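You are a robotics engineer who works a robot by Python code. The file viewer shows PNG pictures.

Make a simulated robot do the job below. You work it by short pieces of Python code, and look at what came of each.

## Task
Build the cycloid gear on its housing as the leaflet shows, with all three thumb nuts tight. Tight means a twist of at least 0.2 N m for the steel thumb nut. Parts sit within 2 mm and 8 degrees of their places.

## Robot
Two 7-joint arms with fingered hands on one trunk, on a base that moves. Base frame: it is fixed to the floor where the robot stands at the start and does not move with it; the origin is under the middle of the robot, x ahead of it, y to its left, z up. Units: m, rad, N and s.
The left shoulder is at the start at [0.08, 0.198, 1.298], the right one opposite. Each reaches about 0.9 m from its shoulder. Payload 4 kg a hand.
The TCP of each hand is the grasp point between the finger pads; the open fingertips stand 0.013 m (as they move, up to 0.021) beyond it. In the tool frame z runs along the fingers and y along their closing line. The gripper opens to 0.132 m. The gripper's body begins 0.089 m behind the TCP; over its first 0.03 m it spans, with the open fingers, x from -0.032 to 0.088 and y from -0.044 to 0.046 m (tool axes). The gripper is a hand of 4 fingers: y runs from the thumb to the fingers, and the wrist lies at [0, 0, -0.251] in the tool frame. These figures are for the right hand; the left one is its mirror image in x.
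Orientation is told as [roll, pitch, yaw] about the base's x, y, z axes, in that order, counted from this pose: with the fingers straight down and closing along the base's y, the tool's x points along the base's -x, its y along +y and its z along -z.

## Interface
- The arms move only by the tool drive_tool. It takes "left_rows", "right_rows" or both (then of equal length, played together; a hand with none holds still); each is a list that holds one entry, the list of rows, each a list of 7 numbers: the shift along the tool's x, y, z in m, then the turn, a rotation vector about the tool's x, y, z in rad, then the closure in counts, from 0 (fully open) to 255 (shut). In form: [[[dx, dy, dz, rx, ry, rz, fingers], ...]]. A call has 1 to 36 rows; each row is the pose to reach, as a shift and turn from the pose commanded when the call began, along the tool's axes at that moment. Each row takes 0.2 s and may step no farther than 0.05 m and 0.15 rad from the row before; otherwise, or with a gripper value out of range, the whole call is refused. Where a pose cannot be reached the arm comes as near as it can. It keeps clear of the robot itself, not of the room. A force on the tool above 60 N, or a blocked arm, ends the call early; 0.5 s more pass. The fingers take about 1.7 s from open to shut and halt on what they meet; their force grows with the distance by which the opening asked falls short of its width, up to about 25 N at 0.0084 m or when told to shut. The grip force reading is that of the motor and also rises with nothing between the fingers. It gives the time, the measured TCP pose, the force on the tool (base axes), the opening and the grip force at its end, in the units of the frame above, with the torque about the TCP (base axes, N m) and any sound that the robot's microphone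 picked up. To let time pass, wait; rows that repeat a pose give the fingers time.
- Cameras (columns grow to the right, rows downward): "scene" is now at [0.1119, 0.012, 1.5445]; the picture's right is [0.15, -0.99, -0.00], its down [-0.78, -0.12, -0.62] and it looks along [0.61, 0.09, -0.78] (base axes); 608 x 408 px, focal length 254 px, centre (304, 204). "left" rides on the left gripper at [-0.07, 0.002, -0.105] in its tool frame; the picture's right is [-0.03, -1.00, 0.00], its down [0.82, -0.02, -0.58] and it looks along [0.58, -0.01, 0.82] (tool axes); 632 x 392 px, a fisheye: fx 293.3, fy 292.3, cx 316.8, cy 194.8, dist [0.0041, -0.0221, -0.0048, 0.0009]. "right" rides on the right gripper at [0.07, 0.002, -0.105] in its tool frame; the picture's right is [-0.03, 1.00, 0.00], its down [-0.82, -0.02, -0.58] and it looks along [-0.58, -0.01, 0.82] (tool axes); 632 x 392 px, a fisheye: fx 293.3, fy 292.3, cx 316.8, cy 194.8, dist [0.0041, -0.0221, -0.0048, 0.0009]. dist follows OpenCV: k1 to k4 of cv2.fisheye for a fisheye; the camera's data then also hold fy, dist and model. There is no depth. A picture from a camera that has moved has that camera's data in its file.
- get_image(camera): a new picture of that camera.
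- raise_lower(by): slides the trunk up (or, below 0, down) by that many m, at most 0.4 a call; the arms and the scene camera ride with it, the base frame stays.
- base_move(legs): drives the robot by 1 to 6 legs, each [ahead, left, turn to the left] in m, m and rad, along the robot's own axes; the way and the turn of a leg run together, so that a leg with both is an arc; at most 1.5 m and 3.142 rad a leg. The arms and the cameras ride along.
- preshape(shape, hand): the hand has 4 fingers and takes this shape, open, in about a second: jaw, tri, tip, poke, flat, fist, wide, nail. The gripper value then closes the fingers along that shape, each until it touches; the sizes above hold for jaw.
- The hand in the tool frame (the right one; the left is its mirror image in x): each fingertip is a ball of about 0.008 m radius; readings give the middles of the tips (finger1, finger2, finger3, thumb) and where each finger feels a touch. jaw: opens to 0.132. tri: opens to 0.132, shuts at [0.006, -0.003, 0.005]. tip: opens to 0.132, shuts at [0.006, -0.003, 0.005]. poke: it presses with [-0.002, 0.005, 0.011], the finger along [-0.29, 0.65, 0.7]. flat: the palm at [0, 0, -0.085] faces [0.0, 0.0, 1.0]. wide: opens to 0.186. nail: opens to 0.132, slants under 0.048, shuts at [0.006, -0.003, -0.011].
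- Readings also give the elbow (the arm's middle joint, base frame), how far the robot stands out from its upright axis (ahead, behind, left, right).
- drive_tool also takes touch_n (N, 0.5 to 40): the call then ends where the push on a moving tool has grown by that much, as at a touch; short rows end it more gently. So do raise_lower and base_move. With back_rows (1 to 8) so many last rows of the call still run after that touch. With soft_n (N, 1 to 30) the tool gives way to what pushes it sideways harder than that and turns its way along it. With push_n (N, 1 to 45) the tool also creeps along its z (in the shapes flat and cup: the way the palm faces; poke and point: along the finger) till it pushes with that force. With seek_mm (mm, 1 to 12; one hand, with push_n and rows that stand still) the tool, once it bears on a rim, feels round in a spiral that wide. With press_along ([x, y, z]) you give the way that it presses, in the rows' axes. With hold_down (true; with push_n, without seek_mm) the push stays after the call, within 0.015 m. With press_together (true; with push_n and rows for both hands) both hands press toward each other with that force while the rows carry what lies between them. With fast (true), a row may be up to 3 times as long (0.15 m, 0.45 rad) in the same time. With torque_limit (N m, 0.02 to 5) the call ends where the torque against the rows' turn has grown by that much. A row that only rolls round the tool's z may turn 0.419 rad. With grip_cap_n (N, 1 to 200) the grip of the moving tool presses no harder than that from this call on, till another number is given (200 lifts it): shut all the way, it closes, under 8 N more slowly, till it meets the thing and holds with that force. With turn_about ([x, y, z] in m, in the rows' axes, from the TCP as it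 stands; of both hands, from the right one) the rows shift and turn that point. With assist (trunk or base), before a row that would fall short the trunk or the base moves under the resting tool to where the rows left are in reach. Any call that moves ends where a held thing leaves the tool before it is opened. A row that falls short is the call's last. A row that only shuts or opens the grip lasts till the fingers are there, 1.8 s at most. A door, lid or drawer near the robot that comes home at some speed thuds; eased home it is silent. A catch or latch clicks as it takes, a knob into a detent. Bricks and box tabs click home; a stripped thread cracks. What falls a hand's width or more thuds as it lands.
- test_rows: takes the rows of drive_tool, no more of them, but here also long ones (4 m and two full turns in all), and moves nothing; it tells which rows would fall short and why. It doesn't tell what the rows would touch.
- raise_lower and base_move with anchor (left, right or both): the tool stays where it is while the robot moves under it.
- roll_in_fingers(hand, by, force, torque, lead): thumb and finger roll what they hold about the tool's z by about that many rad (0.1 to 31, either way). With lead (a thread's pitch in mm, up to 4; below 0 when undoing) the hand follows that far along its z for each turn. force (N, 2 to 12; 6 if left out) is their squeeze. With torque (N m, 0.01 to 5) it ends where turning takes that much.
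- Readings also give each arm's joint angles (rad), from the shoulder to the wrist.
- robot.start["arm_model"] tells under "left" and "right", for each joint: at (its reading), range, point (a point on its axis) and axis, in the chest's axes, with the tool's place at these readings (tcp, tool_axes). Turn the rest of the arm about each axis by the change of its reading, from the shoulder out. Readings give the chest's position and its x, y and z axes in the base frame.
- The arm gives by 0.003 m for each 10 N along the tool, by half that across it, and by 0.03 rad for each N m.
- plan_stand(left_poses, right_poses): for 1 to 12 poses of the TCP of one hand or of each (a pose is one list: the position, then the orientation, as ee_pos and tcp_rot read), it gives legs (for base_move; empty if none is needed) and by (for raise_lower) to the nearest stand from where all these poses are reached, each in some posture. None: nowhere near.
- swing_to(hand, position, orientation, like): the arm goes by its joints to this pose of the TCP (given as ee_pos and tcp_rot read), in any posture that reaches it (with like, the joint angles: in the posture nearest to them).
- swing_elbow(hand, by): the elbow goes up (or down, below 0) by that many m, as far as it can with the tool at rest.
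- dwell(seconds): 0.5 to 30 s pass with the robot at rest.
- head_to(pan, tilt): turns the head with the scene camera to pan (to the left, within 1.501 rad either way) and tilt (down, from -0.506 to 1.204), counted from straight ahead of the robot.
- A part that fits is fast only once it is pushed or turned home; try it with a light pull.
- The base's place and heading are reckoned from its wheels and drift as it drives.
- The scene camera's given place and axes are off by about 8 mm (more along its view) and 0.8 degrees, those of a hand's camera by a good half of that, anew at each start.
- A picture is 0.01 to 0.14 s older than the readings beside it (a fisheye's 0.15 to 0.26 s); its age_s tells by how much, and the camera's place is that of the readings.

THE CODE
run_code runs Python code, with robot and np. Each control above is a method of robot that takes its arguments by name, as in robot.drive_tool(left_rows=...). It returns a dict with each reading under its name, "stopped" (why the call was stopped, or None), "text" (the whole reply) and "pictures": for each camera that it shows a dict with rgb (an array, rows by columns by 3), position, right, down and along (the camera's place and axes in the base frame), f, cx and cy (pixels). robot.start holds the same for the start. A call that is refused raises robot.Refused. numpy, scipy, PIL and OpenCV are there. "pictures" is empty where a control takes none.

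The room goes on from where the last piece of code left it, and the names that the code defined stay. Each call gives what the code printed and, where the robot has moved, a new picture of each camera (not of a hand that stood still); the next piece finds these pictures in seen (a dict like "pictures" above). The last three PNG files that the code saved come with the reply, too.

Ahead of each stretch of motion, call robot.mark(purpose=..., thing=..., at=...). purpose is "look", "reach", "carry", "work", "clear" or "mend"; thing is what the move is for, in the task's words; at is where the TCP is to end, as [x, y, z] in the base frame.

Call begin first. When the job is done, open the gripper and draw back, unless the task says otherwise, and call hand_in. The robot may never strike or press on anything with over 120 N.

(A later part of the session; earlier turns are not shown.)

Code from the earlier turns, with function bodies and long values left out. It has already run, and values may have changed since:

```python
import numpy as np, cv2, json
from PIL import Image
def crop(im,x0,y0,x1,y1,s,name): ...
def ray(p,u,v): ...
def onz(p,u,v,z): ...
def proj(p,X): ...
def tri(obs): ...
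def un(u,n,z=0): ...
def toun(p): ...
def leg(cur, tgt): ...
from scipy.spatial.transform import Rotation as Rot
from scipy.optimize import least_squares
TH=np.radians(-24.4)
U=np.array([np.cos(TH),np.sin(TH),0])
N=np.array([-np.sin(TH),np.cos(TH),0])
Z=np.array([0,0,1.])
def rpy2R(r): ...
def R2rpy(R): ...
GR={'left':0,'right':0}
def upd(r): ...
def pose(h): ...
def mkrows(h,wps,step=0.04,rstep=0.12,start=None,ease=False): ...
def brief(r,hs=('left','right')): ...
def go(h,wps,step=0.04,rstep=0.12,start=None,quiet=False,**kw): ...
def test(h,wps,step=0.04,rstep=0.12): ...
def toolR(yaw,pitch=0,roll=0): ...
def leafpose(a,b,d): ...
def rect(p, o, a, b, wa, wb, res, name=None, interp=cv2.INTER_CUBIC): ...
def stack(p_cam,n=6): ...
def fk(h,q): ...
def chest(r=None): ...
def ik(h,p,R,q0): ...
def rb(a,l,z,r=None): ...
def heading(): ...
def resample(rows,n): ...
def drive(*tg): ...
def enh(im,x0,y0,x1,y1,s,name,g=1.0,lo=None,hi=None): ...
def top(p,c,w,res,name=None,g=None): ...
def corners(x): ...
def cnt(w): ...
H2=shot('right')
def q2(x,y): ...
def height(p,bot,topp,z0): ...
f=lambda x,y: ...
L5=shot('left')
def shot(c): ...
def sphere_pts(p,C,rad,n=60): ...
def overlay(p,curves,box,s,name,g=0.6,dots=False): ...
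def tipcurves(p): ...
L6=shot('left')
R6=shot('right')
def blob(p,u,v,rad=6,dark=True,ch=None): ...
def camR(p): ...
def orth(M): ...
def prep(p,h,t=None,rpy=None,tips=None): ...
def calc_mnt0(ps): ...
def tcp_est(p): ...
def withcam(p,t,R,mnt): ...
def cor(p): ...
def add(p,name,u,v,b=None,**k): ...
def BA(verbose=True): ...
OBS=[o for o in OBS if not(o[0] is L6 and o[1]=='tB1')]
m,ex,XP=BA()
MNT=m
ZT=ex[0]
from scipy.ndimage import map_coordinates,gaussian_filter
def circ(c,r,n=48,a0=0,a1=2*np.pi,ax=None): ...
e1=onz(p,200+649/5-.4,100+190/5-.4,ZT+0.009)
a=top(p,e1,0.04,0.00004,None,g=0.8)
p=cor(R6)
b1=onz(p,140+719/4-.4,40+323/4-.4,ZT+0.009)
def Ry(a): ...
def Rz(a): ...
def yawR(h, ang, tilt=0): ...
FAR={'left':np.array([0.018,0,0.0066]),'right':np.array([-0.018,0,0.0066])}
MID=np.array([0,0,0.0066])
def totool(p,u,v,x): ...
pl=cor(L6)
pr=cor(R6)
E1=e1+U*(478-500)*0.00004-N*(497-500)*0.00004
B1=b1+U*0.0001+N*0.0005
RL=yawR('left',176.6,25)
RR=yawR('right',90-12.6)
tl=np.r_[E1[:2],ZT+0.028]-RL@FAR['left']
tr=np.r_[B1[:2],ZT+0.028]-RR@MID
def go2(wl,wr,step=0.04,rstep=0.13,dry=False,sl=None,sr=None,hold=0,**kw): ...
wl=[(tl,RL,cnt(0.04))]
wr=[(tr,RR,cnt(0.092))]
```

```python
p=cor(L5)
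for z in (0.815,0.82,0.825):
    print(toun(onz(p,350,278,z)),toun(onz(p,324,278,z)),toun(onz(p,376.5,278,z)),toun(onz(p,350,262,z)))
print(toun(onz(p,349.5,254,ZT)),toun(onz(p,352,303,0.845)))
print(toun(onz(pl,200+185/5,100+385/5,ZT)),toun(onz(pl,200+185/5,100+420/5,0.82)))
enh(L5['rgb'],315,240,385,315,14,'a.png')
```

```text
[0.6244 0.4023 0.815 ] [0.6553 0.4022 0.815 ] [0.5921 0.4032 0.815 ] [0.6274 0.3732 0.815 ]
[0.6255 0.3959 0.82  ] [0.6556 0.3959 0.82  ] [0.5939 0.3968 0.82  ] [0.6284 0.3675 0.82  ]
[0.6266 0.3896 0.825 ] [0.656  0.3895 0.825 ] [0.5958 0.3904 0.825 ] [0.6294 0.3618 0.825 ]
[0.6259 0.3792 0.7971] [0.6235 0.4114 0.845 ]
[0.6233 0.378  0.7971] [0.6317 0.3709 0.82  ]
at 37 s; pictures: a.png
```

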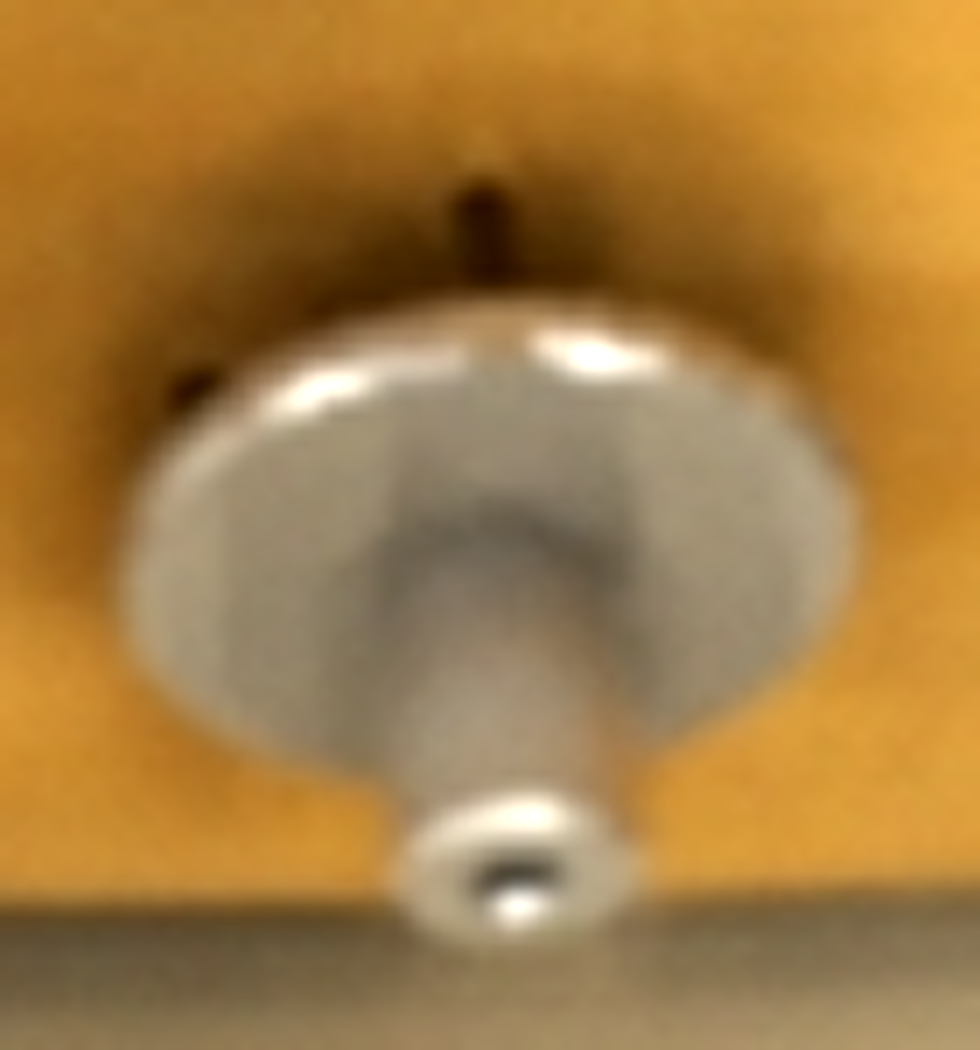

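```python
r=go2(wl,wr,rstep=0.08,sl=pl['T'],sr=pr['T'],hold=2)
L7=shot('left');R7=shot('right');print(L7['tips'],R7['tips'])
pl=cor(L7);pr=cor(R7)
def mtop(p,c,w,name,marks=(),g=0.8,n=1000):
    res=w/n;a=top(p,c,w,res,None,g=g).copy()
    for cv in marks:
        cv=np.atleast_2d(cv);o=np.array(p['position']);q=o+(cv-o)*((c[2]-o[2])/(cv[:,2]-o[2]))[:,None]
        xy=np.stack([(q-c)@U/res+n/2-.5,-((q-c)@N)/res+n/2-.5],1)
        if len(xy)==1: cv2.drawMarker(a,tuple(np.round(xy[0]).astype(int).tolist()),(0,255,0),cv2.MARKER_CROSS,14,1)
        else: cv2.polylines(a,[np.round(xy*8).astype(np.int32)],False,(0,255,0),1,cv2.LINE_AA,3)
    if name: Image.fromarray(a).save(name)
    return a
def circ(c,r,n=49,a0=0,a1=2*np.pi,ax=None):
    t=np.linspace(a0,a1,n);a,b=(U,N) if ax is None else ax
    return np.array(c)+r*(np.outer(np.cos(t),a)+np.outer(np.sin(t),b))
mtop(pl,E1,0.04,'a.png',[circ(E1,0.012),E1]);mtop(pr,B1,0.11,'b.png',[circ(B1,0.0124),B1])
print(toun(E1),toun(pl['T'][0]+pl['T'][1]@FAR['left']),toun(B1),toun(pr['T'][0]+pr['T'][1]@MID))
```

```text
t 39.4 stopped None
  left pos [0.7319, 0.0079, 0.838] un [0.6633 0.3095 0.838 ] rot [0.003, -0.438, -0.488] F [0.4, 0.8, 0.1] T [0.05, -0.02, 0.02] w 0.0389 gf 0.0
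  right pos [1.115, -0.1052, 0.8328] un [1.0589 0.3648 0.8328] rot [-0.001, 0.001, 0.928] F [0.1, -0.5, 0.8] T [-0.02, 0.03, 0.01] w 0.0909 gf 0.1
  > left_mean force: [0.23, -0.26, -0.32]
  > right_mean force: [-0.19, 0.16, -0.25]
  > left joints allow a turn about the tool's z of: [5.061, -1.047]
  > right joints allow a turn about the tool's z of: [1.92, -4.363]
[[-0.0181  0.0281  0.0065]
 [ 0.0183  0.0274  0.0056]
 [ 0.0186 -0.0281  0.0057]
 [-0.0174 -0.0276  0.006 ]] [[ 0.0172  0.0545  0.0047]
 [-0.0176  0.0542  0.005 ]
 [-0.0179 -0.0544  0.0052]
 [ 0.0183 -0.0536  0.0056]]
[0.652  0.3107 0.8061] [0.6496 0.3112 0.8244] [1.0597 0.3651 0.8061] [1.059  0.3645 0.827 ]
at 39 s; pictures: scene, right, left, a.png, b.png
```

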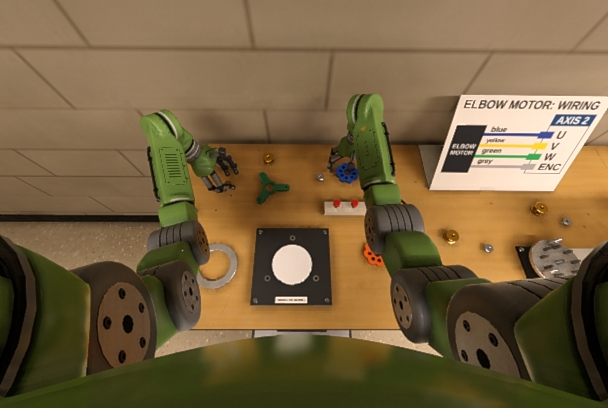

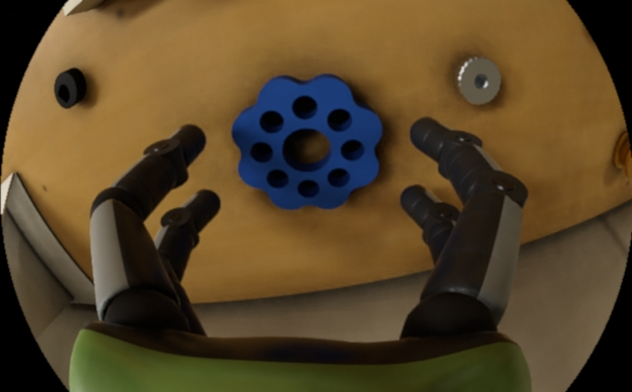

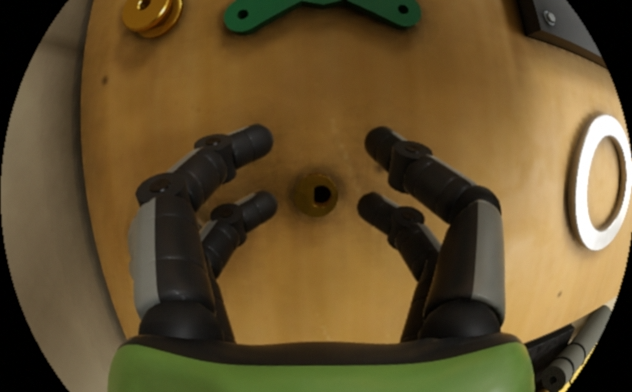

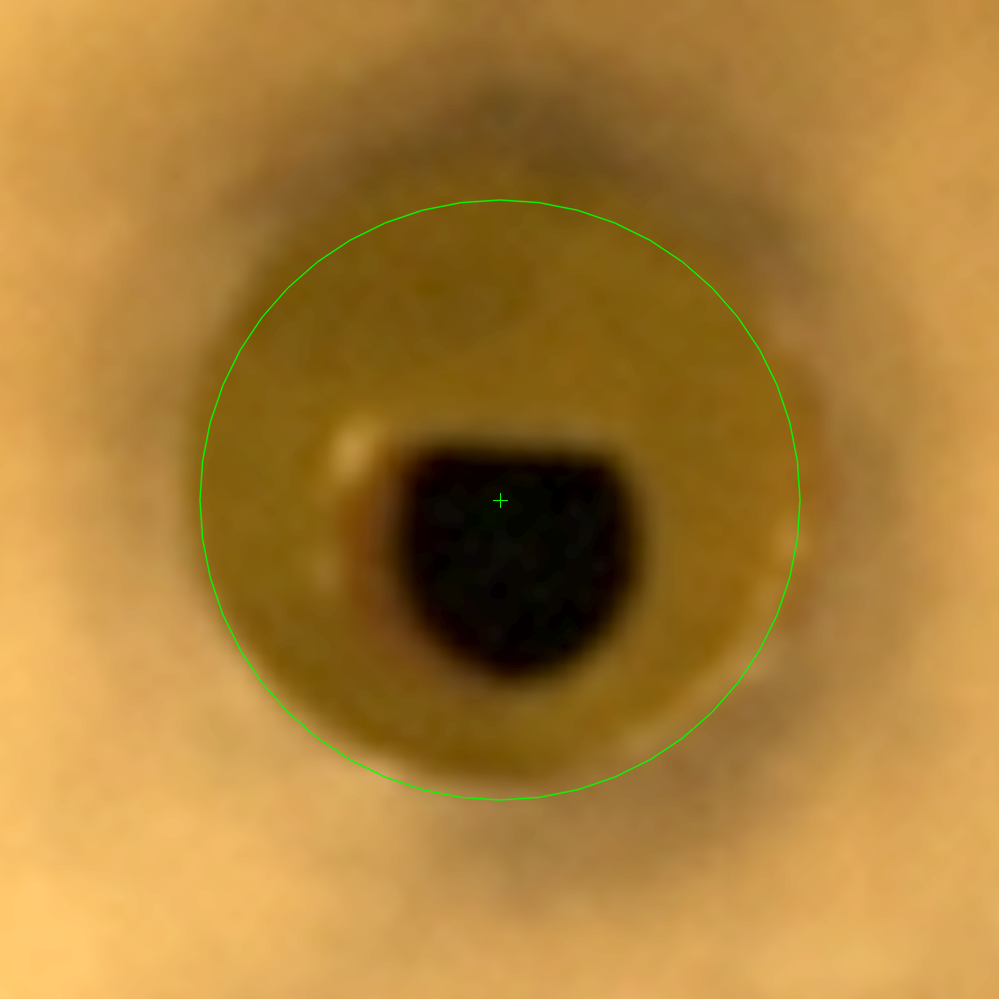

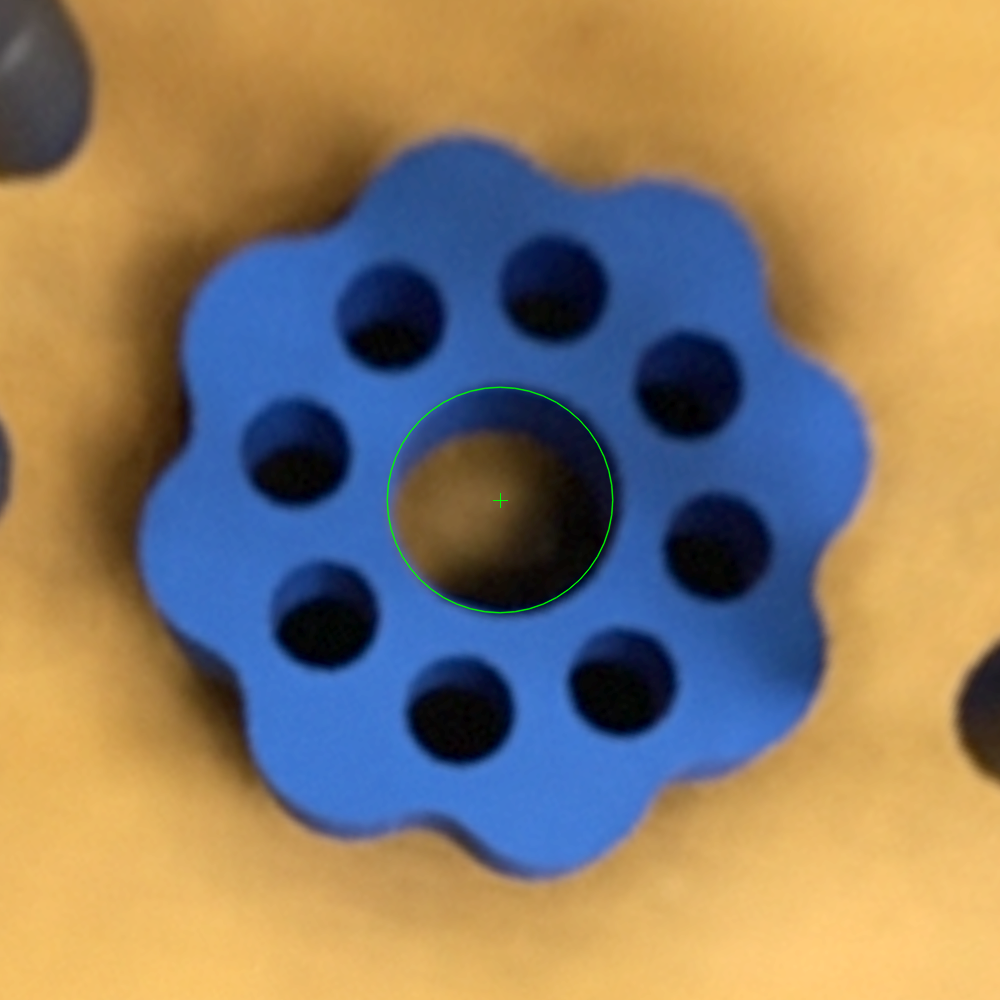

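```python
E1=E1+U*(490-500)*0.00004-N*(472-500)*0.00004
B1=B1+U*0.0007
def lp(z): return np.r_[E1[:2],z]-RL@FAR['left']
robot.mark(purpose="reach",thing="brass eccentric",at=list(lp(ZT+0.007)))
r=go('left',[(lp(ZT+0.013),RL,None,0.005),(lp(ZT+0.002),RL,None,0.0012)],start=pl['T'],touch_n=2)
L8=shot('left');pl=cor(L8);print(L8['tips'],toun(pl['T'][0]+pl['T'][1]@FAR['left']))
mtop(pl,E1,0.06,'a.png',[circ(E1,0.012),E1]+[pl['T'][0]+pl['T'][1]@(x+[0,-np.sign(x[1])*0.001,0.0016]) for x in L8['tips']])
```

```text
t 41.3 stopped stopped in row 7 (left hand): the force on the tool changed by as much as was asked; the commanded pose now lies on the row's line, as far along as the tool got
  left pos [0.7345, 0.0075, 0.8235] un [0.6658 0.3103 0.8235] rot [0.002, -0.429, -0.485] F [-0.5, 0.4, 0.7] T [-0.01, 0.01, 0.01] w 0.0389 gf 0.1
  > left_touch: [-, -, [0.0227, -0.0285, 0.0146], -]
  > left joints allow a turn about the tool's z of: [5.061, -1.047]
  > stopped in row 7 (left hand): the force on the tool changed by as much as was asked; the commanded pose now lies on the row's line, as far along as the tool got
[[-0.0181  0.0281  0.0065]
 [ 0.0183  0.0274  0.0056]
 [ 0.0186 -0.0281  0.0057]
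 [-0.0174 -0.0276  0.006 ]] [0.653  0.3111 0.8101]
at 41 s; pictures: scene, left, a.png
```

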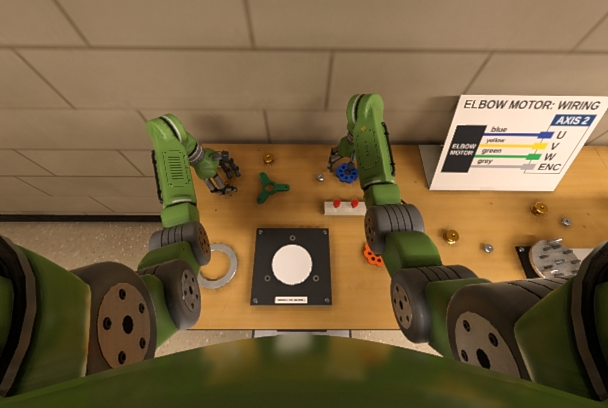

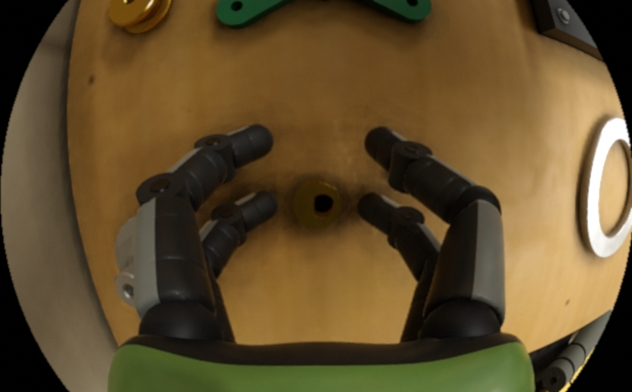

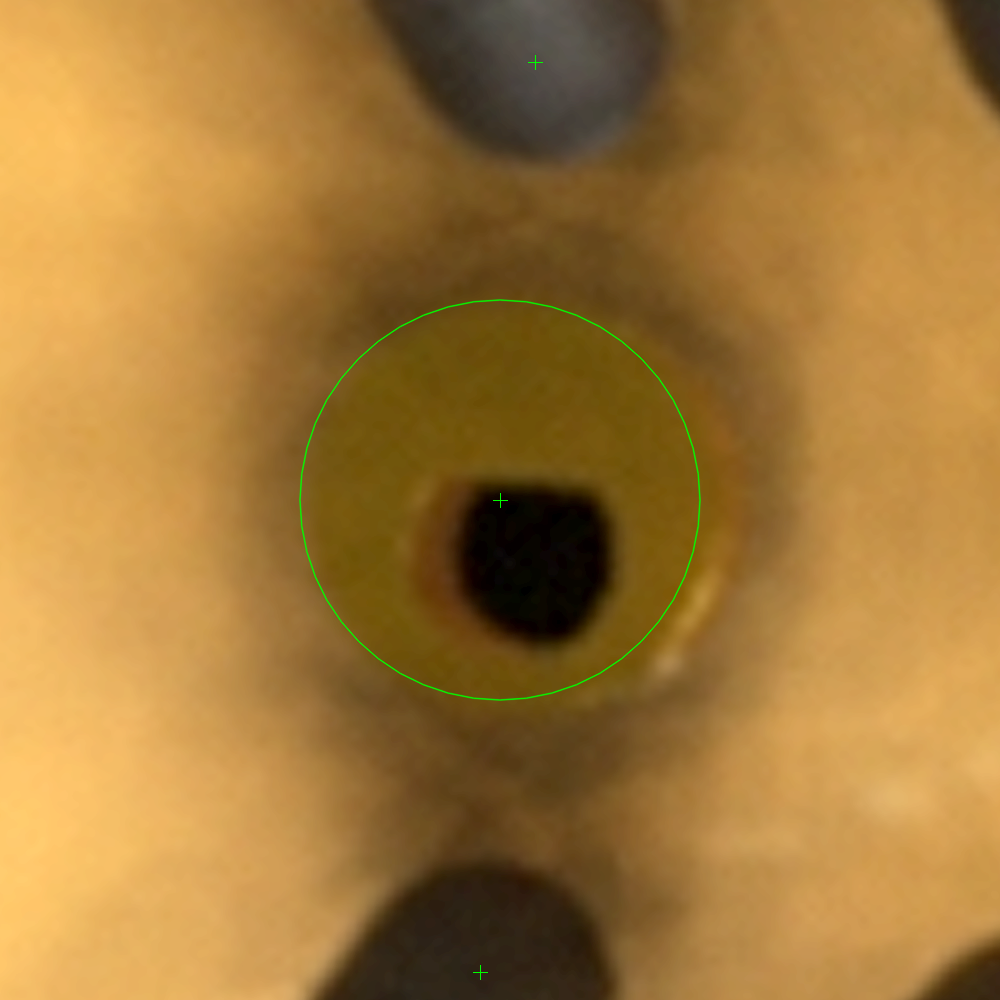

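```python
ZT=0.8003
def rel(h,d=(0,0,0),g=None,n=1,hold=0,rot=0,**kw):
    # shift d (table frame u,n,z), optional turn about vertical, from the commanded pose
    t,R=pose(h);v=R.T@(U*d[0]+N*d[1]+Z*d[2]);w=R.T@Z*rot;g0=GR[h];g=g0 if g is None else g
    rows=[[float(x) for x in list(v*i/n)+list(w*i/n)]+[float(round(g0+(g-g0)*i/n))] for i in range(1,n+1)]
    rows+=[rows[-1]]*hold
    r=upd(robot.drive_tool(**{h+'_rows':[rows]},**kw));GR[h]=g;brief(r,(h,));return r
r=rel('left',(0,0,0),g=255,grip_cap_n=10,hold=1)
print(r['left_fingertips'])
def rp(z): return np.r_[B1[:2],z]-RR@MID
robot.mark(purpose="reach",thing="blue disc",at=list(rp(ZT+0.008)))
r=go('right',[(rp(ZT+0.014),RR,None,0.005),(rp(ZT+0.004),RR,None,0.0012)],start=pr['T'],touch_n=2)
L9=shot('left');R9=shot('right');pl=cor(L9);pr=cor(R9);print(toun(pr['T'][0]+pr['T'][1]@MID),R9['tips'],L9['tips'])
def tipsw(p): return [p['T'][0]+p['T'][1]@(x+[0,-np.sign(x[1])*0.001,0.0016]) for x in p['tips']]
mtop(pl,E1,0.06,'a.png',[circ(E1,0.012),E1]+tipsw(pl));mtop(pr,B1,0.14,'b.png',[circ(B1,0.0124),B1]+tipsw(pr))
```

```text
t 46.7 stopped None
  left pos [0.7342, 0.0077, 0.8235] un [0.6654 0.3103 0.8235] rot [0.002, -0.429, -0.485] F [0.1, -0.6, -0.7] T [0.04, 0.03, -0.01] w 0.0058 gf 10.2
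  > left_mean force: [0.05, -0.04, -0.05]
  > left_touch: [-, [0.0179, 0.0119, 0.0059], [0.0181, -0.0118, 0.006], -]
  > right_mean force: [0.07, -0.04, 0.06]
  > left joints allow a turn about the tool's z of: [5.061, -1.047]
[[-0.0188, 0.0061, 0.0042], [0.0186, 0.0179, 0.0043], [0.0177, -0.0175, 0.004], [-0.0184, -0.0058, 0.004]]
t 49.4 stopped stopped in row 11 (right hand): the force on the tool changed by as much as was asked; the commanded pose now lies on the row's line, as far along as the tool got
  right pos [1.1169, -0.1052, 0.8144] un [1.0606 0.3656 0.8144] rot [-0.001, 0.001, 0.928] F [-0.4, -0.5, 0.1] T [-0.04, 0.0, -0.03] w 0.0909 gf 0.0
  > left_touch: [-, [0.0183, 0.012, 0.0056], [0.0187, -0.0122, 0.0062], -]
  > right joints allow a turn about the tool's z of: [1.745, -4.363]
  > stopped in row 11 (right hand): the force on the tool changed by as much as was asked; the commanded pose now lies on the row's line, as far along as the tool got
[1.0609 0.3665 0.8076] [[ 0.0172  0.0545  0.0047]
 [-0.0176  0.0542  0.005 ]
 [-0.0179 -0.0544  0.0052]
 [ 0.0183 -0.0536  0.0056]] [[-0.0188  0.0061  0.0042]
 [ 0.0186  0.0179  0.0043]
 [ 0.0177 -0.0175  0.004 ]
 [-0.0184 -0.0058  0.004 ]]
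at 49 s; pictures: scene, right, left, a.png, b.png
```

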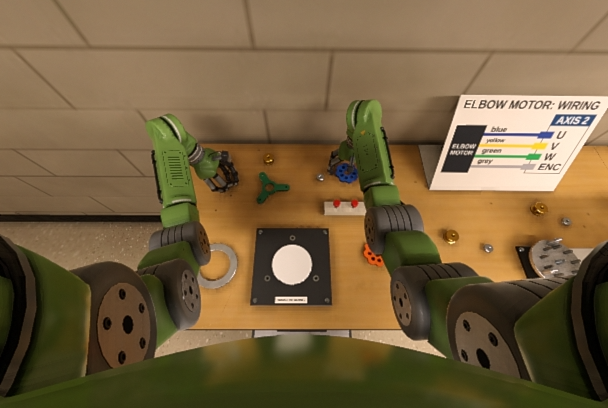

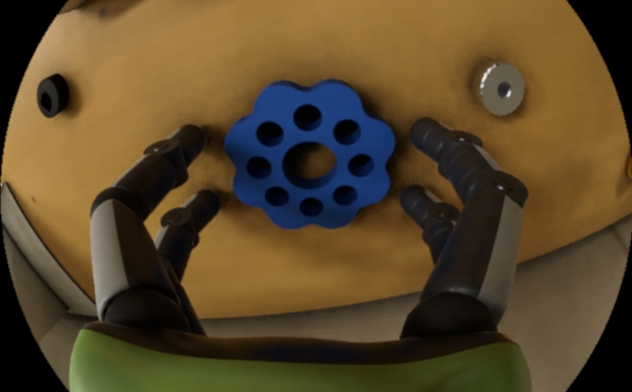

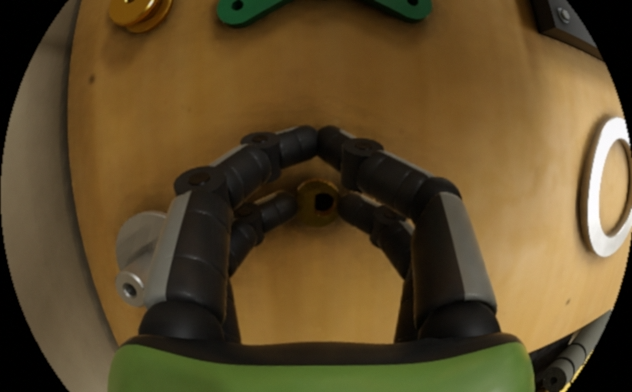

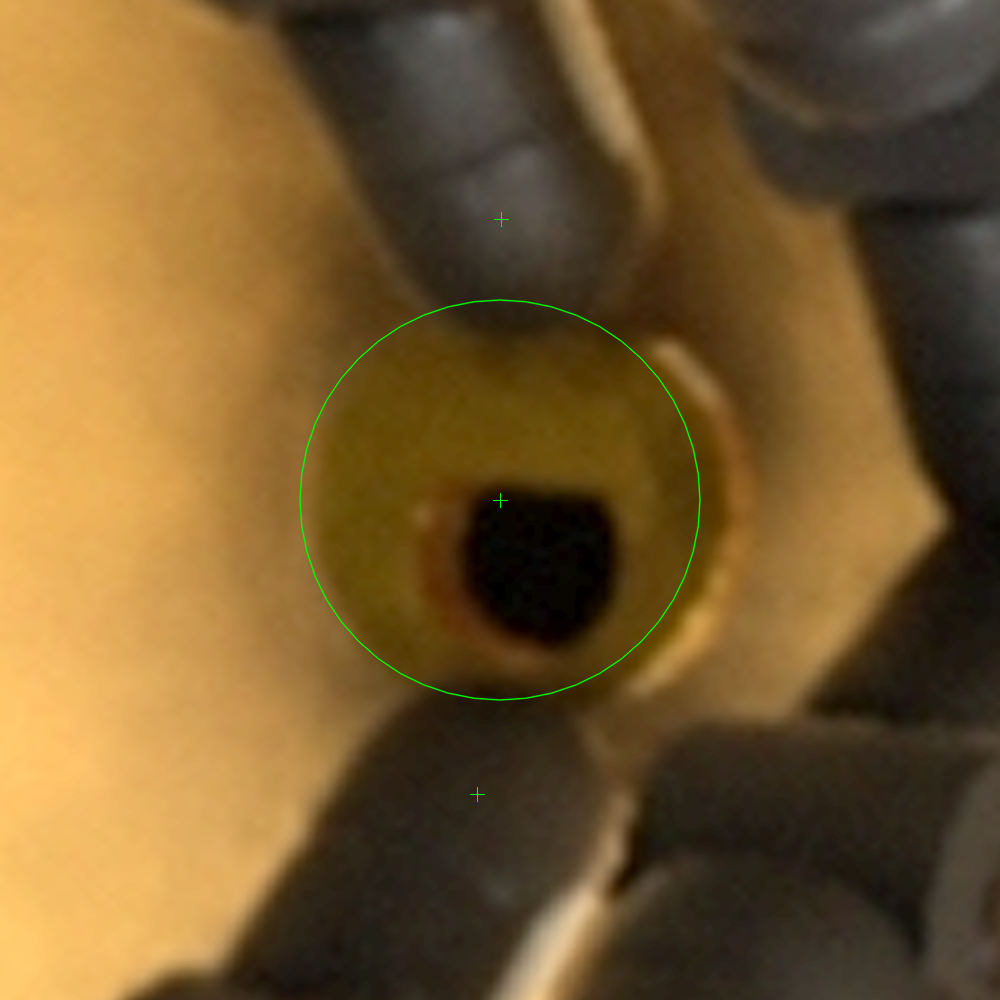

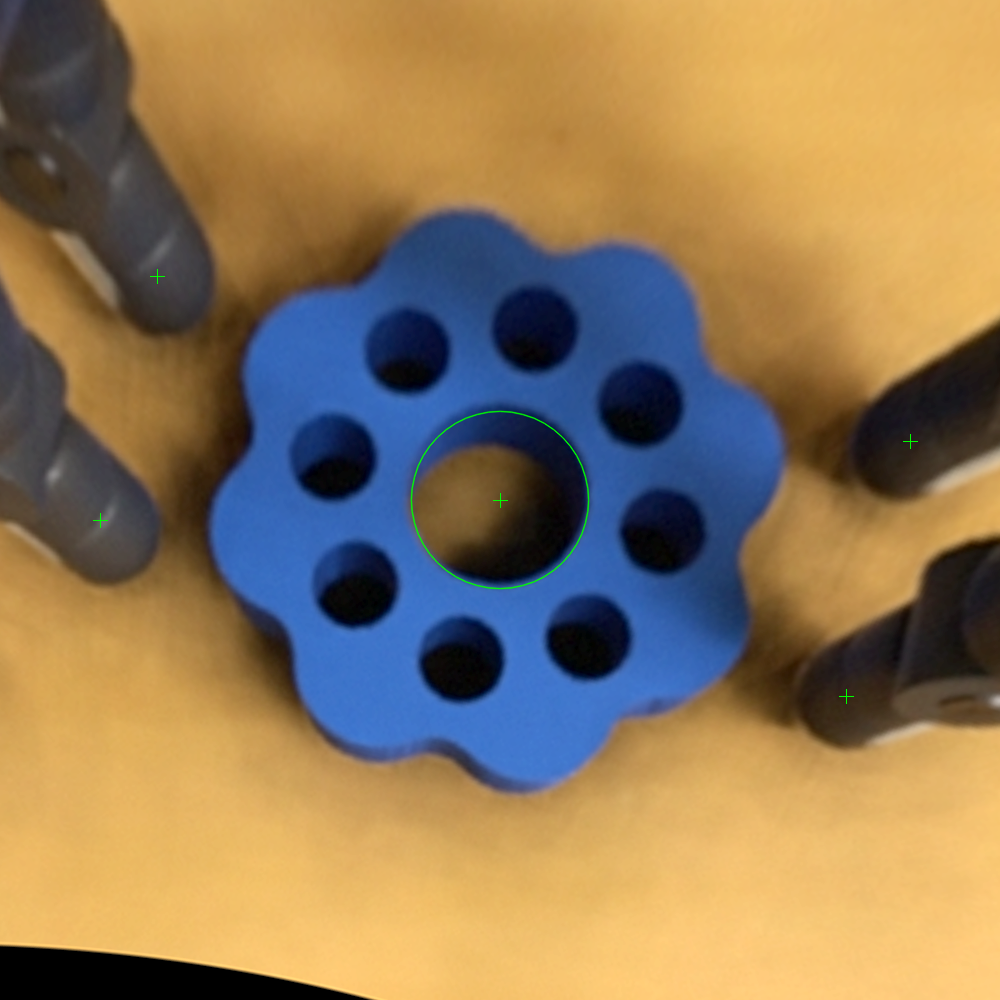

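```python
r=rel('right',(0,0,-0.0006),g=255,grip_cap_n=15,hold=1)
print(r['right_fingertips'])
R10=shot('right')
robot.mark(purpose="carry",thing="brass eccentric and blue disc",at=list(un(1.62,0.05,0.90)))
tl,Rl_=pose('left');tr,Rr_=pose('right')
r=go2([(tl+Z*0.008,None,None,0.004),(tl+Z*0.03,None,None,0.011)],[(tr+Z*0.008,None,None,0.004),(tr+Z*0.03,None,None,0.011)],hold=1)
L10=shot('left');R11=shot('right');print(L10['tips'],R11['tips'])
a=enh(L9['rgb'],280,165,360,240,8,None,0.7);b=enh(L10['rgb'],280,165,360,240,8,None,0.7);Image.fromarray(np.hstack([a,b])).save('a.png')
a=enh(R10['rgb'],200,60,420,250,3,None,0.7);b=enh(R11['rgb'],200,60,420,250,3,None,0.7);Image.fromarray(np.hstack([a,b])).save('b.png')
```

```text
t 51.3 stopped None
  right pos [1.1172, -0.1051, 0.813] un [1.0608 0.3658 0.813 ] rot [-0.001, 0.001, 0.928] F [-0.2, -0.4, 3.0] T [0.03, 0.04, 0.01] w 0.0666 gf 15.7
  > left_touch: [-, [0.0176, 0.012, 0.0061], [0.0176, -0.0126, 0.0061], -]
  > right_touch: [[0.0169, 0.0368, 0.0049], [-0.0159, 0.0356, 0.0043], [-0.0162, -0.0363, 0.0048], [0.0179, -0.038, 0.0049]]
  > right joints allow a turn about the tool's z of: [1.745, -4.363]
[[0.0178, 0.0419, 0.0053], [-0.0181, 0.0388, 0.0053], [-0.0171, -0.0402, 0.0052], [0.0186, -0.0431, 0.0048]]
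t 52.8 stopped None
  left pos [0.7354, 0.0076, 0.8518] un [0.6666 0.3107 0.8518] rot [0.002, -0.429, -0.485] F [0.6, -0.3, 0.2] T [-0.02, -0.01, 0.0] w 0.0 gf 0.1
  right pos [1.1155, -0.106, 0.8435] un [1.0597 0.3643 0.8435] rot [-0.001, 0.001, 0.928] F [-0.2, 0.9, -0.2] T [0.0, 0.03, 0.0] w 0.0665 gf 15.1
  > right_touch: [[0.0164, 0.0371, 0.0051], [-0.0159, 0.0346, 0.0051], [-0.0166, -0.0358, 0.0051], [0.018, -0.0383, 0.0054]]
  > left joints allow a turn about the tool's z of: [5.061, -1.047]
  > right joints allow a turn about the tool's z of: [1.92, -4.363]
[[-0.0181  0.0083  0.0063]
 [ 0.0175  0.01    0.0055]
 [ 0.0174 -0.0098  0.0049]
 [-0.0184 -0.0063  0.0056]] [[ 0.0178  0.0419  0.0053]
 [-0.0181  0.0388  0.0053]
 [-0.0171 -0.0402  0.0052]
 [ 0.0186 -0.0431  0.0048]]
at 53 s; pictures: scene, right, left, a.png, b.png
```

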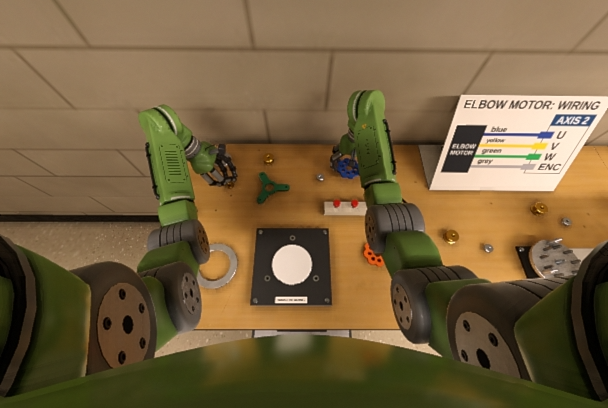

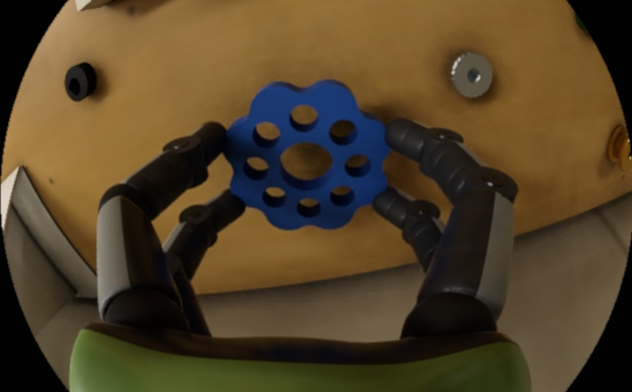

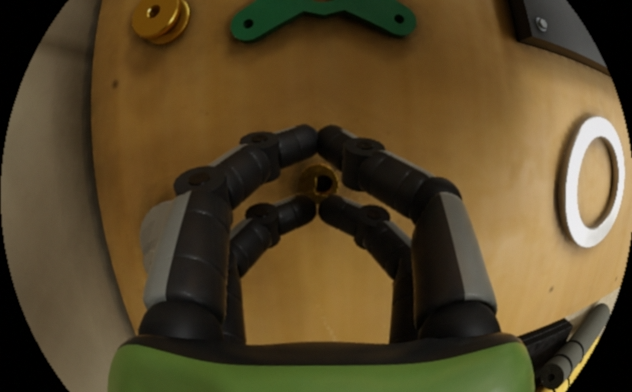

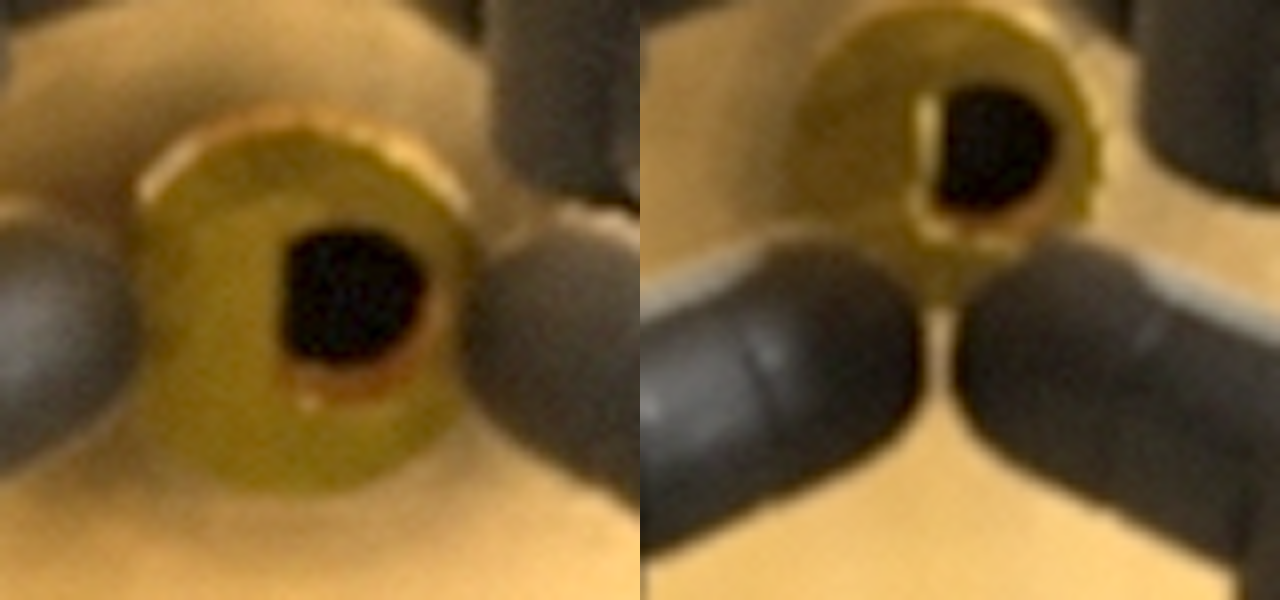

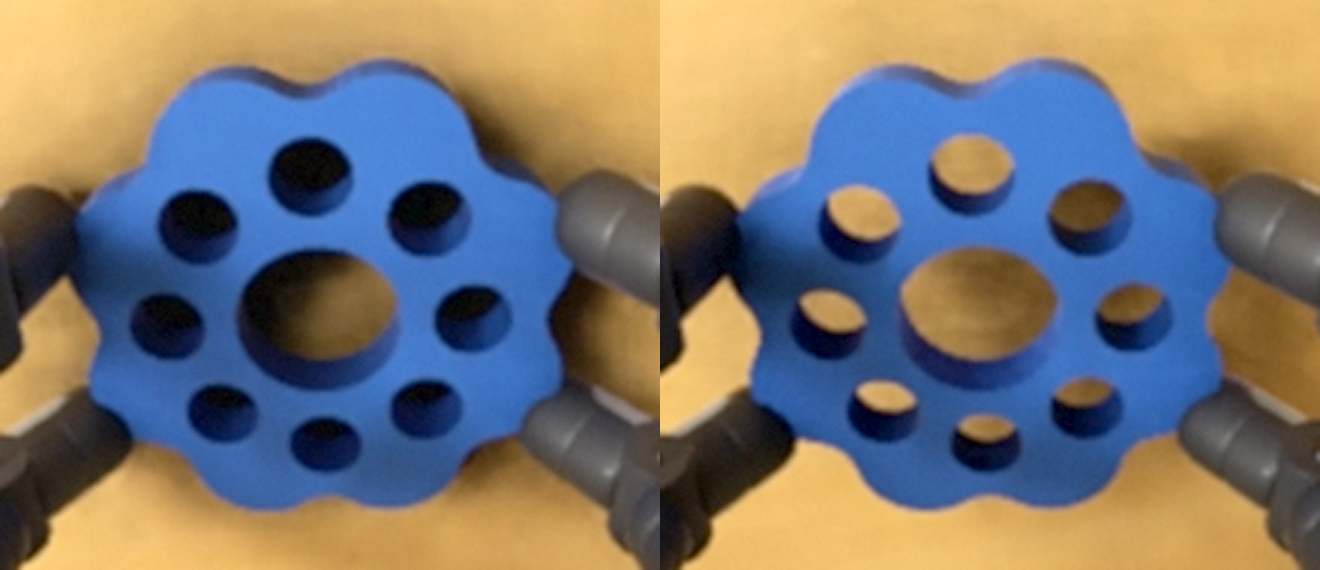

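```python
robot.mark(purpose="mend",thing="brass eccentric",at=list(lp(ZT+0.007)))
r=upd(robot.preshape(shape='nail',hand='left'));GR['left']=0;print(r['left_fingertips'],r['stopped'])
r=rel('left',(0,0,-0.004),g=cnt(0.036),n=3,hold=3,grip_cap_n=200)
L11=shot('left');print(L11['tips']);pl=cor(L11)
E1[2]=ZT+0.009
mtop(pl,E1,0.06,'a.png',[circ(E1,0.012),E1]+tipsw(pl))
```

```text
[[-0.0181, 0.0713, 0.0057], [0.018, 0.0692, 0.007], [0.0181, -0.0683, 0.0066], [-0.0178, -0.0722, 0.0052]] None
t 55.6 stopped None
  left pos [0.7355, 0.0068, 0.8484] un [0.667  0.31   0.8484] rot [0.002, -0.429, -0.485] F [0.8, 0.5, 0.4] T [0.02, 0.01, -0.01] w 0.0489 gf 3.5
  > left_mean force: [-0.06, 0.05, 0.02]
  > right_mean force: [-0.01, -0.08, -0.17]
  > right_touch: [[0.0175, 0.0373, 0.0051], [-0.0158, 0.0354, 0.0048], [-0.0159, -0.0362, 0.0053], [0.0172, -0.0381, 0.0045]]
  > left joints allow a turn about the tool's z of: [5.061, -1.047]
[[-0.0178  0.0294 -0.0116]
 [ 0.0184  0.0277 -0.0109]
 [ 0.0181 -0.0282 -0.0116]
 [-0.0172 -0.0317 -0.0093]]
at 56 s; pictures: scene, left, a.png
```

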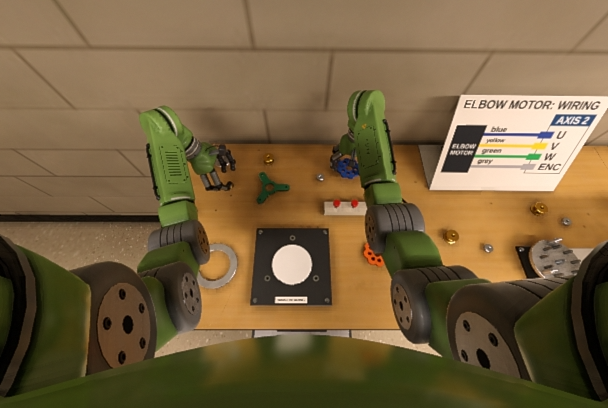

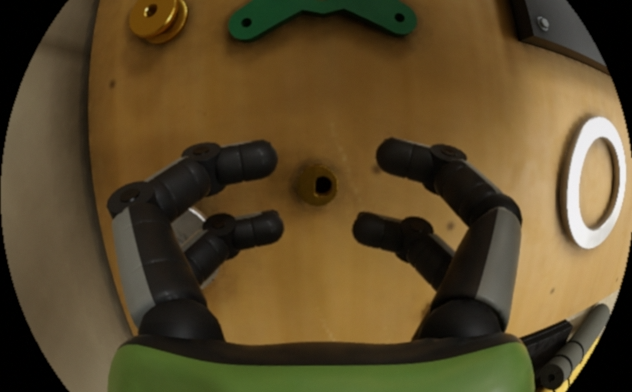

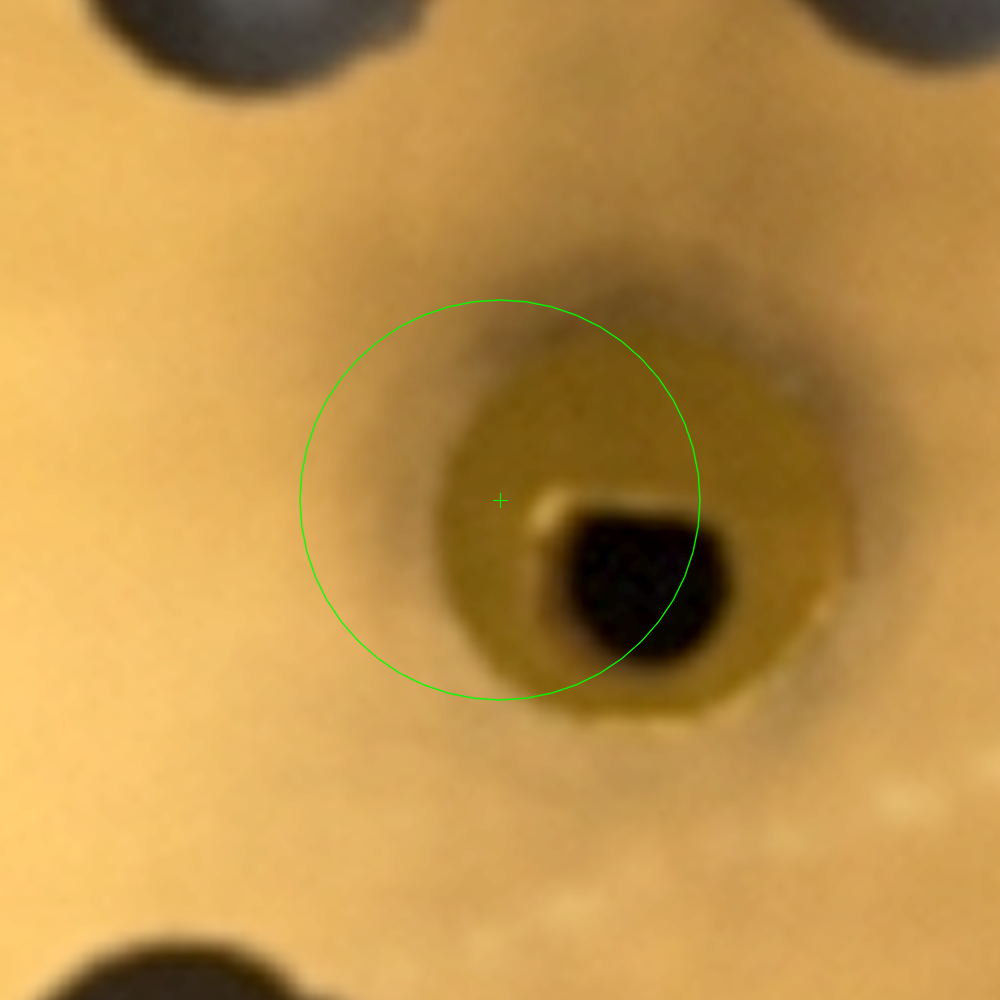

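```python
r=upd(robot.dwell(seconds=0.5));brief(r,('left',))
L11=shot('left');print(L11['tips']);pl=cor(L11)
print(totool(L11,203,151,-0.027),totool(L11,448,153,-0.027),totool(L11,127,195,-0.028))
overlay(L11,tipcurves(pl|{'tcp':pl['T']}),(170,120,480,270),5,'a.png',g=0.5)
```

```text
t 56.7 stopped None
  left pos [0.7355, 0.0068, 0.8484] un [0.667  0.31   0.8484] rot [0.002, -0.429, -0.485] F [0.7, 0.2, -0.1] T [-0.01, 0.01, 0.04] w 0.0361 gf 0.0
  > left_mean force: [-0.16, 0.35, -0.2]
  > right_mean force: [-0.02, -0.14, -0.44]
  > right_touch: [[0.017, 0.0371, 0.0047], [-0.016, 0.0354, 0.0047], [-0.0156, -0.0361, 0.0048], [0.0184, -0.0382, 0.0055]]
[[-0.0179  0.026  -0.0109]
 [ 0.0183  0.0262 -0.0116]
 [ 0.018  -0.0266 -0.0104]
 [-0.0177 -0.0263 -0.0109]]
[-0.027   0.0426 -0.0204] [-0.027  -0.049  -0.0173] [-0.028   0.0584 -0.0499]
at 57 s; pictures: scene, a.png
```

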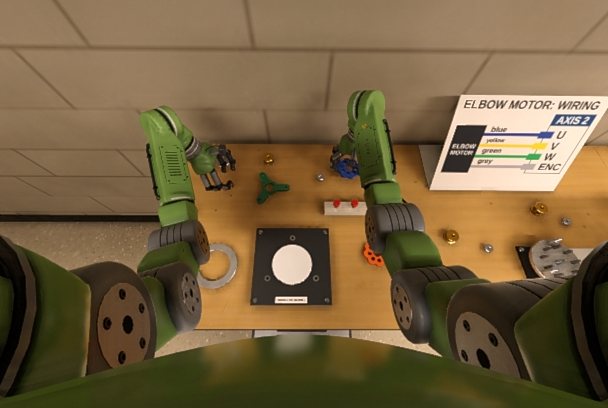

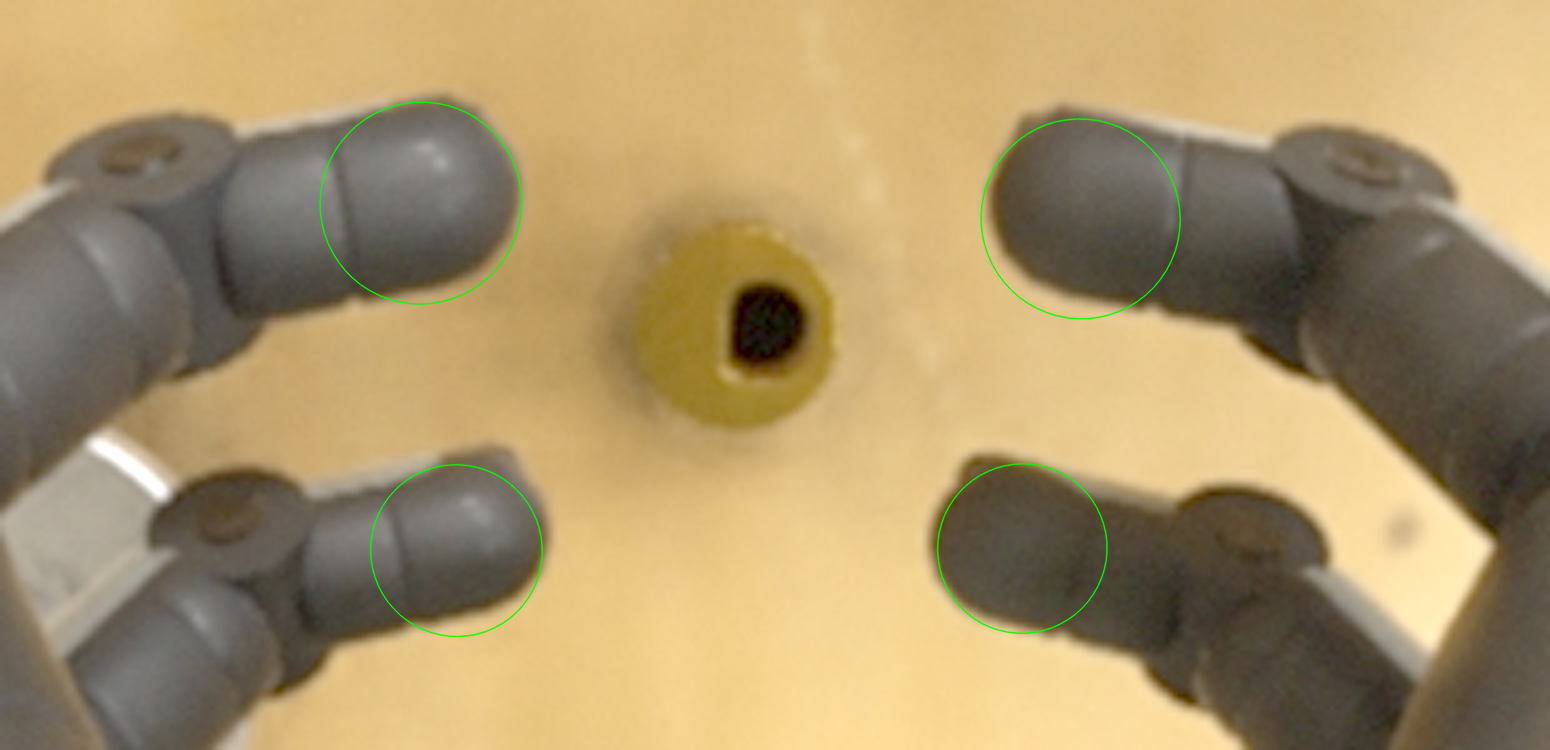

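```python
def edge_fit(p,model,x0,free,chan,search=3.0,iters=4,scale=None,minstr=2.0,verbose=False,sig=0.7):
    # model(x)-> (pts3d Nx3, tangent-offset pts Nx3 (inside->outside dir), sign (+1 brighter outside, -1 darker, 0 any))
    im=p['rgb'].astype(np.float32);g=chan(im);g=gaussian_filter(g,sig)
    x=np.array(x0,float);free=np.array(free)
    for it in range(iters):
        P,Q,sg=model(x);uv=proj(p,P);tn=proj(p,Q)-uv;tn/=np.linalg.norm(tn,axis=1)[:,None]
        nn=np.stack([tn[:,1],-tn[:,0]],1)
        s=np.arange(-search,search+.01,0.125) if it<2 else np.arange(-1.5,1.51,0.125)
        pts=uv[:,None,:]+nn[:,None,:]*s[None,:,None]
        f=lambda q:map_coordinates(g,[q[...,1],q[...,0]],order=3,mode='nearest',prefilter=True)
        d=f(pts+nn[:,None,:]*0.5)-f(pts-nn[:,None,:]*0.5)
        d=np.where(sg[:,None]==0,np.abs(d),d*sg[:,None])
        k=d.argmax(1);st=d.max(1);ok=(k>0)&(k<len(s)-1)&(st>minstr)&(uv[:,0]>4)&(uv[:,0]<627)&(uv[:,1]>4)&(uv[:,1]<387)
        E=uv+nn*s[k][:,None]
        def res(y):
            xx=x.copy();xx[free]=y;return (((proj(p,model(xx)[0])-E)*nn).sum(1))[ok]
        so=least_squares(res,x[free],x_scale=(np.array(scale)[free] if scale is not None else 1e-3),loss='cauchy',f_scale=0.35);x[free]=so.x
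    if verbose: print('n',ok.sum(),'/',len(ok),'med',np.median(np.abs(so.fun)).round(3))
    return x,E[ok]
def frame(x):  # x: pos(3), rotvec xy tilt(2), yaw ; in table axes
    Rm=np.array([U,N,Z]).T@Rot.from_rotvec([x[3],x[4],0]).as_matrix()@Rz(x[5]);return np.array([U,N,Z]).T@np.array(x[:3]),Rm
def cpts(cx,cy,z,r,n,a0=0,a1=2*np.pi):
    t=a0+(a1-a0)*(np.arange(n)+.5)/n
    return np.stack([cx+r*np.cos(t),cy+r*np.sin(t),np.full(n,z)],1),np.stack([cx+r*np.cos(t+.01),cy+r*np.sin(t+.01),np.full(n,z)],1)
def disc_model(x):
    # x[6]=hole circle, x[7]=hole radius, x[8]=bore radius ; holes at yaw+45k ; top face z=0
    o,Rm=frame(x);A=[cpts(x[6]*np.cos(k*np.pi/4),x[6]*np.sin(k*np.pi/4),0,x[7],16) for k in range(8)]+[cpts(0,0,0,x[8],40)]
    P=np.vstack([a[0] for a in A]);Q=np.vstack([a[1] for a in A]);return o+P@Rm.T,o+Q@Rm.T,np.zeros(len(P))
chB=lambda im:im[...,2]-0.6*im[...,0]
SC=[1e-3]*3+[.02]*3+[1e-3]*6
for p in (R6,R7,R9):
    q=cor(p);x0=[*toun(B1)[:2],ZT+0.009,0,0,np.radians(-12.6),0.0235,0.0058,0.0124]
    x,E=edge_fit(q,disc_model,x0,[0,1,5,6,7,8],chB,search=4,scale=SC,verbose=True);print(x*1000)
    x[6]=0.024
    x,E=edge_fit(q,disc_model,x,[0,1,2,3,4,5,7,8],chB,scale=SC,verbose=True);print(x*1000)
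q=cor(R11);x0=[*toun(q['T'][0])[:2],q['T'][0][2]-0.003,0,0,np.radians(-12.6),0.024,0.0059,0.0126]
x0[:2]=toun(onz(q,306.3,166,x0[2]))[:2]
xb,E=edge_fit(q,disc_model,x0,[0,1,2,3,4,5,7,8],chB,search=4,scale=SC,verbose=True);print(xb*1000,toun(q['T'][0]))
o,Rm=frame(xb)
overlay(q,[proj(q,circ(o-Z*h,xb[8],ax=(Rm[:,0],Rm[:,1]))) for h in (0,0.008,0.009,0.01)],(270,135,345,200),14,'a.png',g=0.7)
```

```text
n 164 / 168 med 0.119
[1059.4775  363.8189  809.3       0.        0.     -219.966    23.0566
    5.7219   12.2368]
n 164 / 168 med 0.11
[1060.0289  366.2815  802.6725    3.5509    8.5385 -218.0861   24.
    5.9566   12.743 ]
n 167 / 168 med 0.12
[1059.9593  363.5448  809.3       0.        0.     -219.7801   23.1628
    5.8191   12.3572]
n 167 / 168 med 0.119
[1060.6624  365.7247  804.743    -4.0161    8.8486 -218.0729   24.
    6.0282   12.799 ]
n 167 / 168 med 0.116
[1059.6051  364.1025  809.3       0.        0.     -220.4075   22.9921
    5.8252   12.2769]
n 167 / 168 med 0.111
[1060.3974  366.774   804.4054   -1.1088    6.1982 -218.8675   24.
    6.0787   12.8148]
n 165 / 168 med 0.124
[1060.744   365.182   833.3172    7.0494    7.8194 -210.0829   24.
    6.1304   12.9074] [1.0597 0.3649 0.8431]
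at 57 s; pictures: a.png
```

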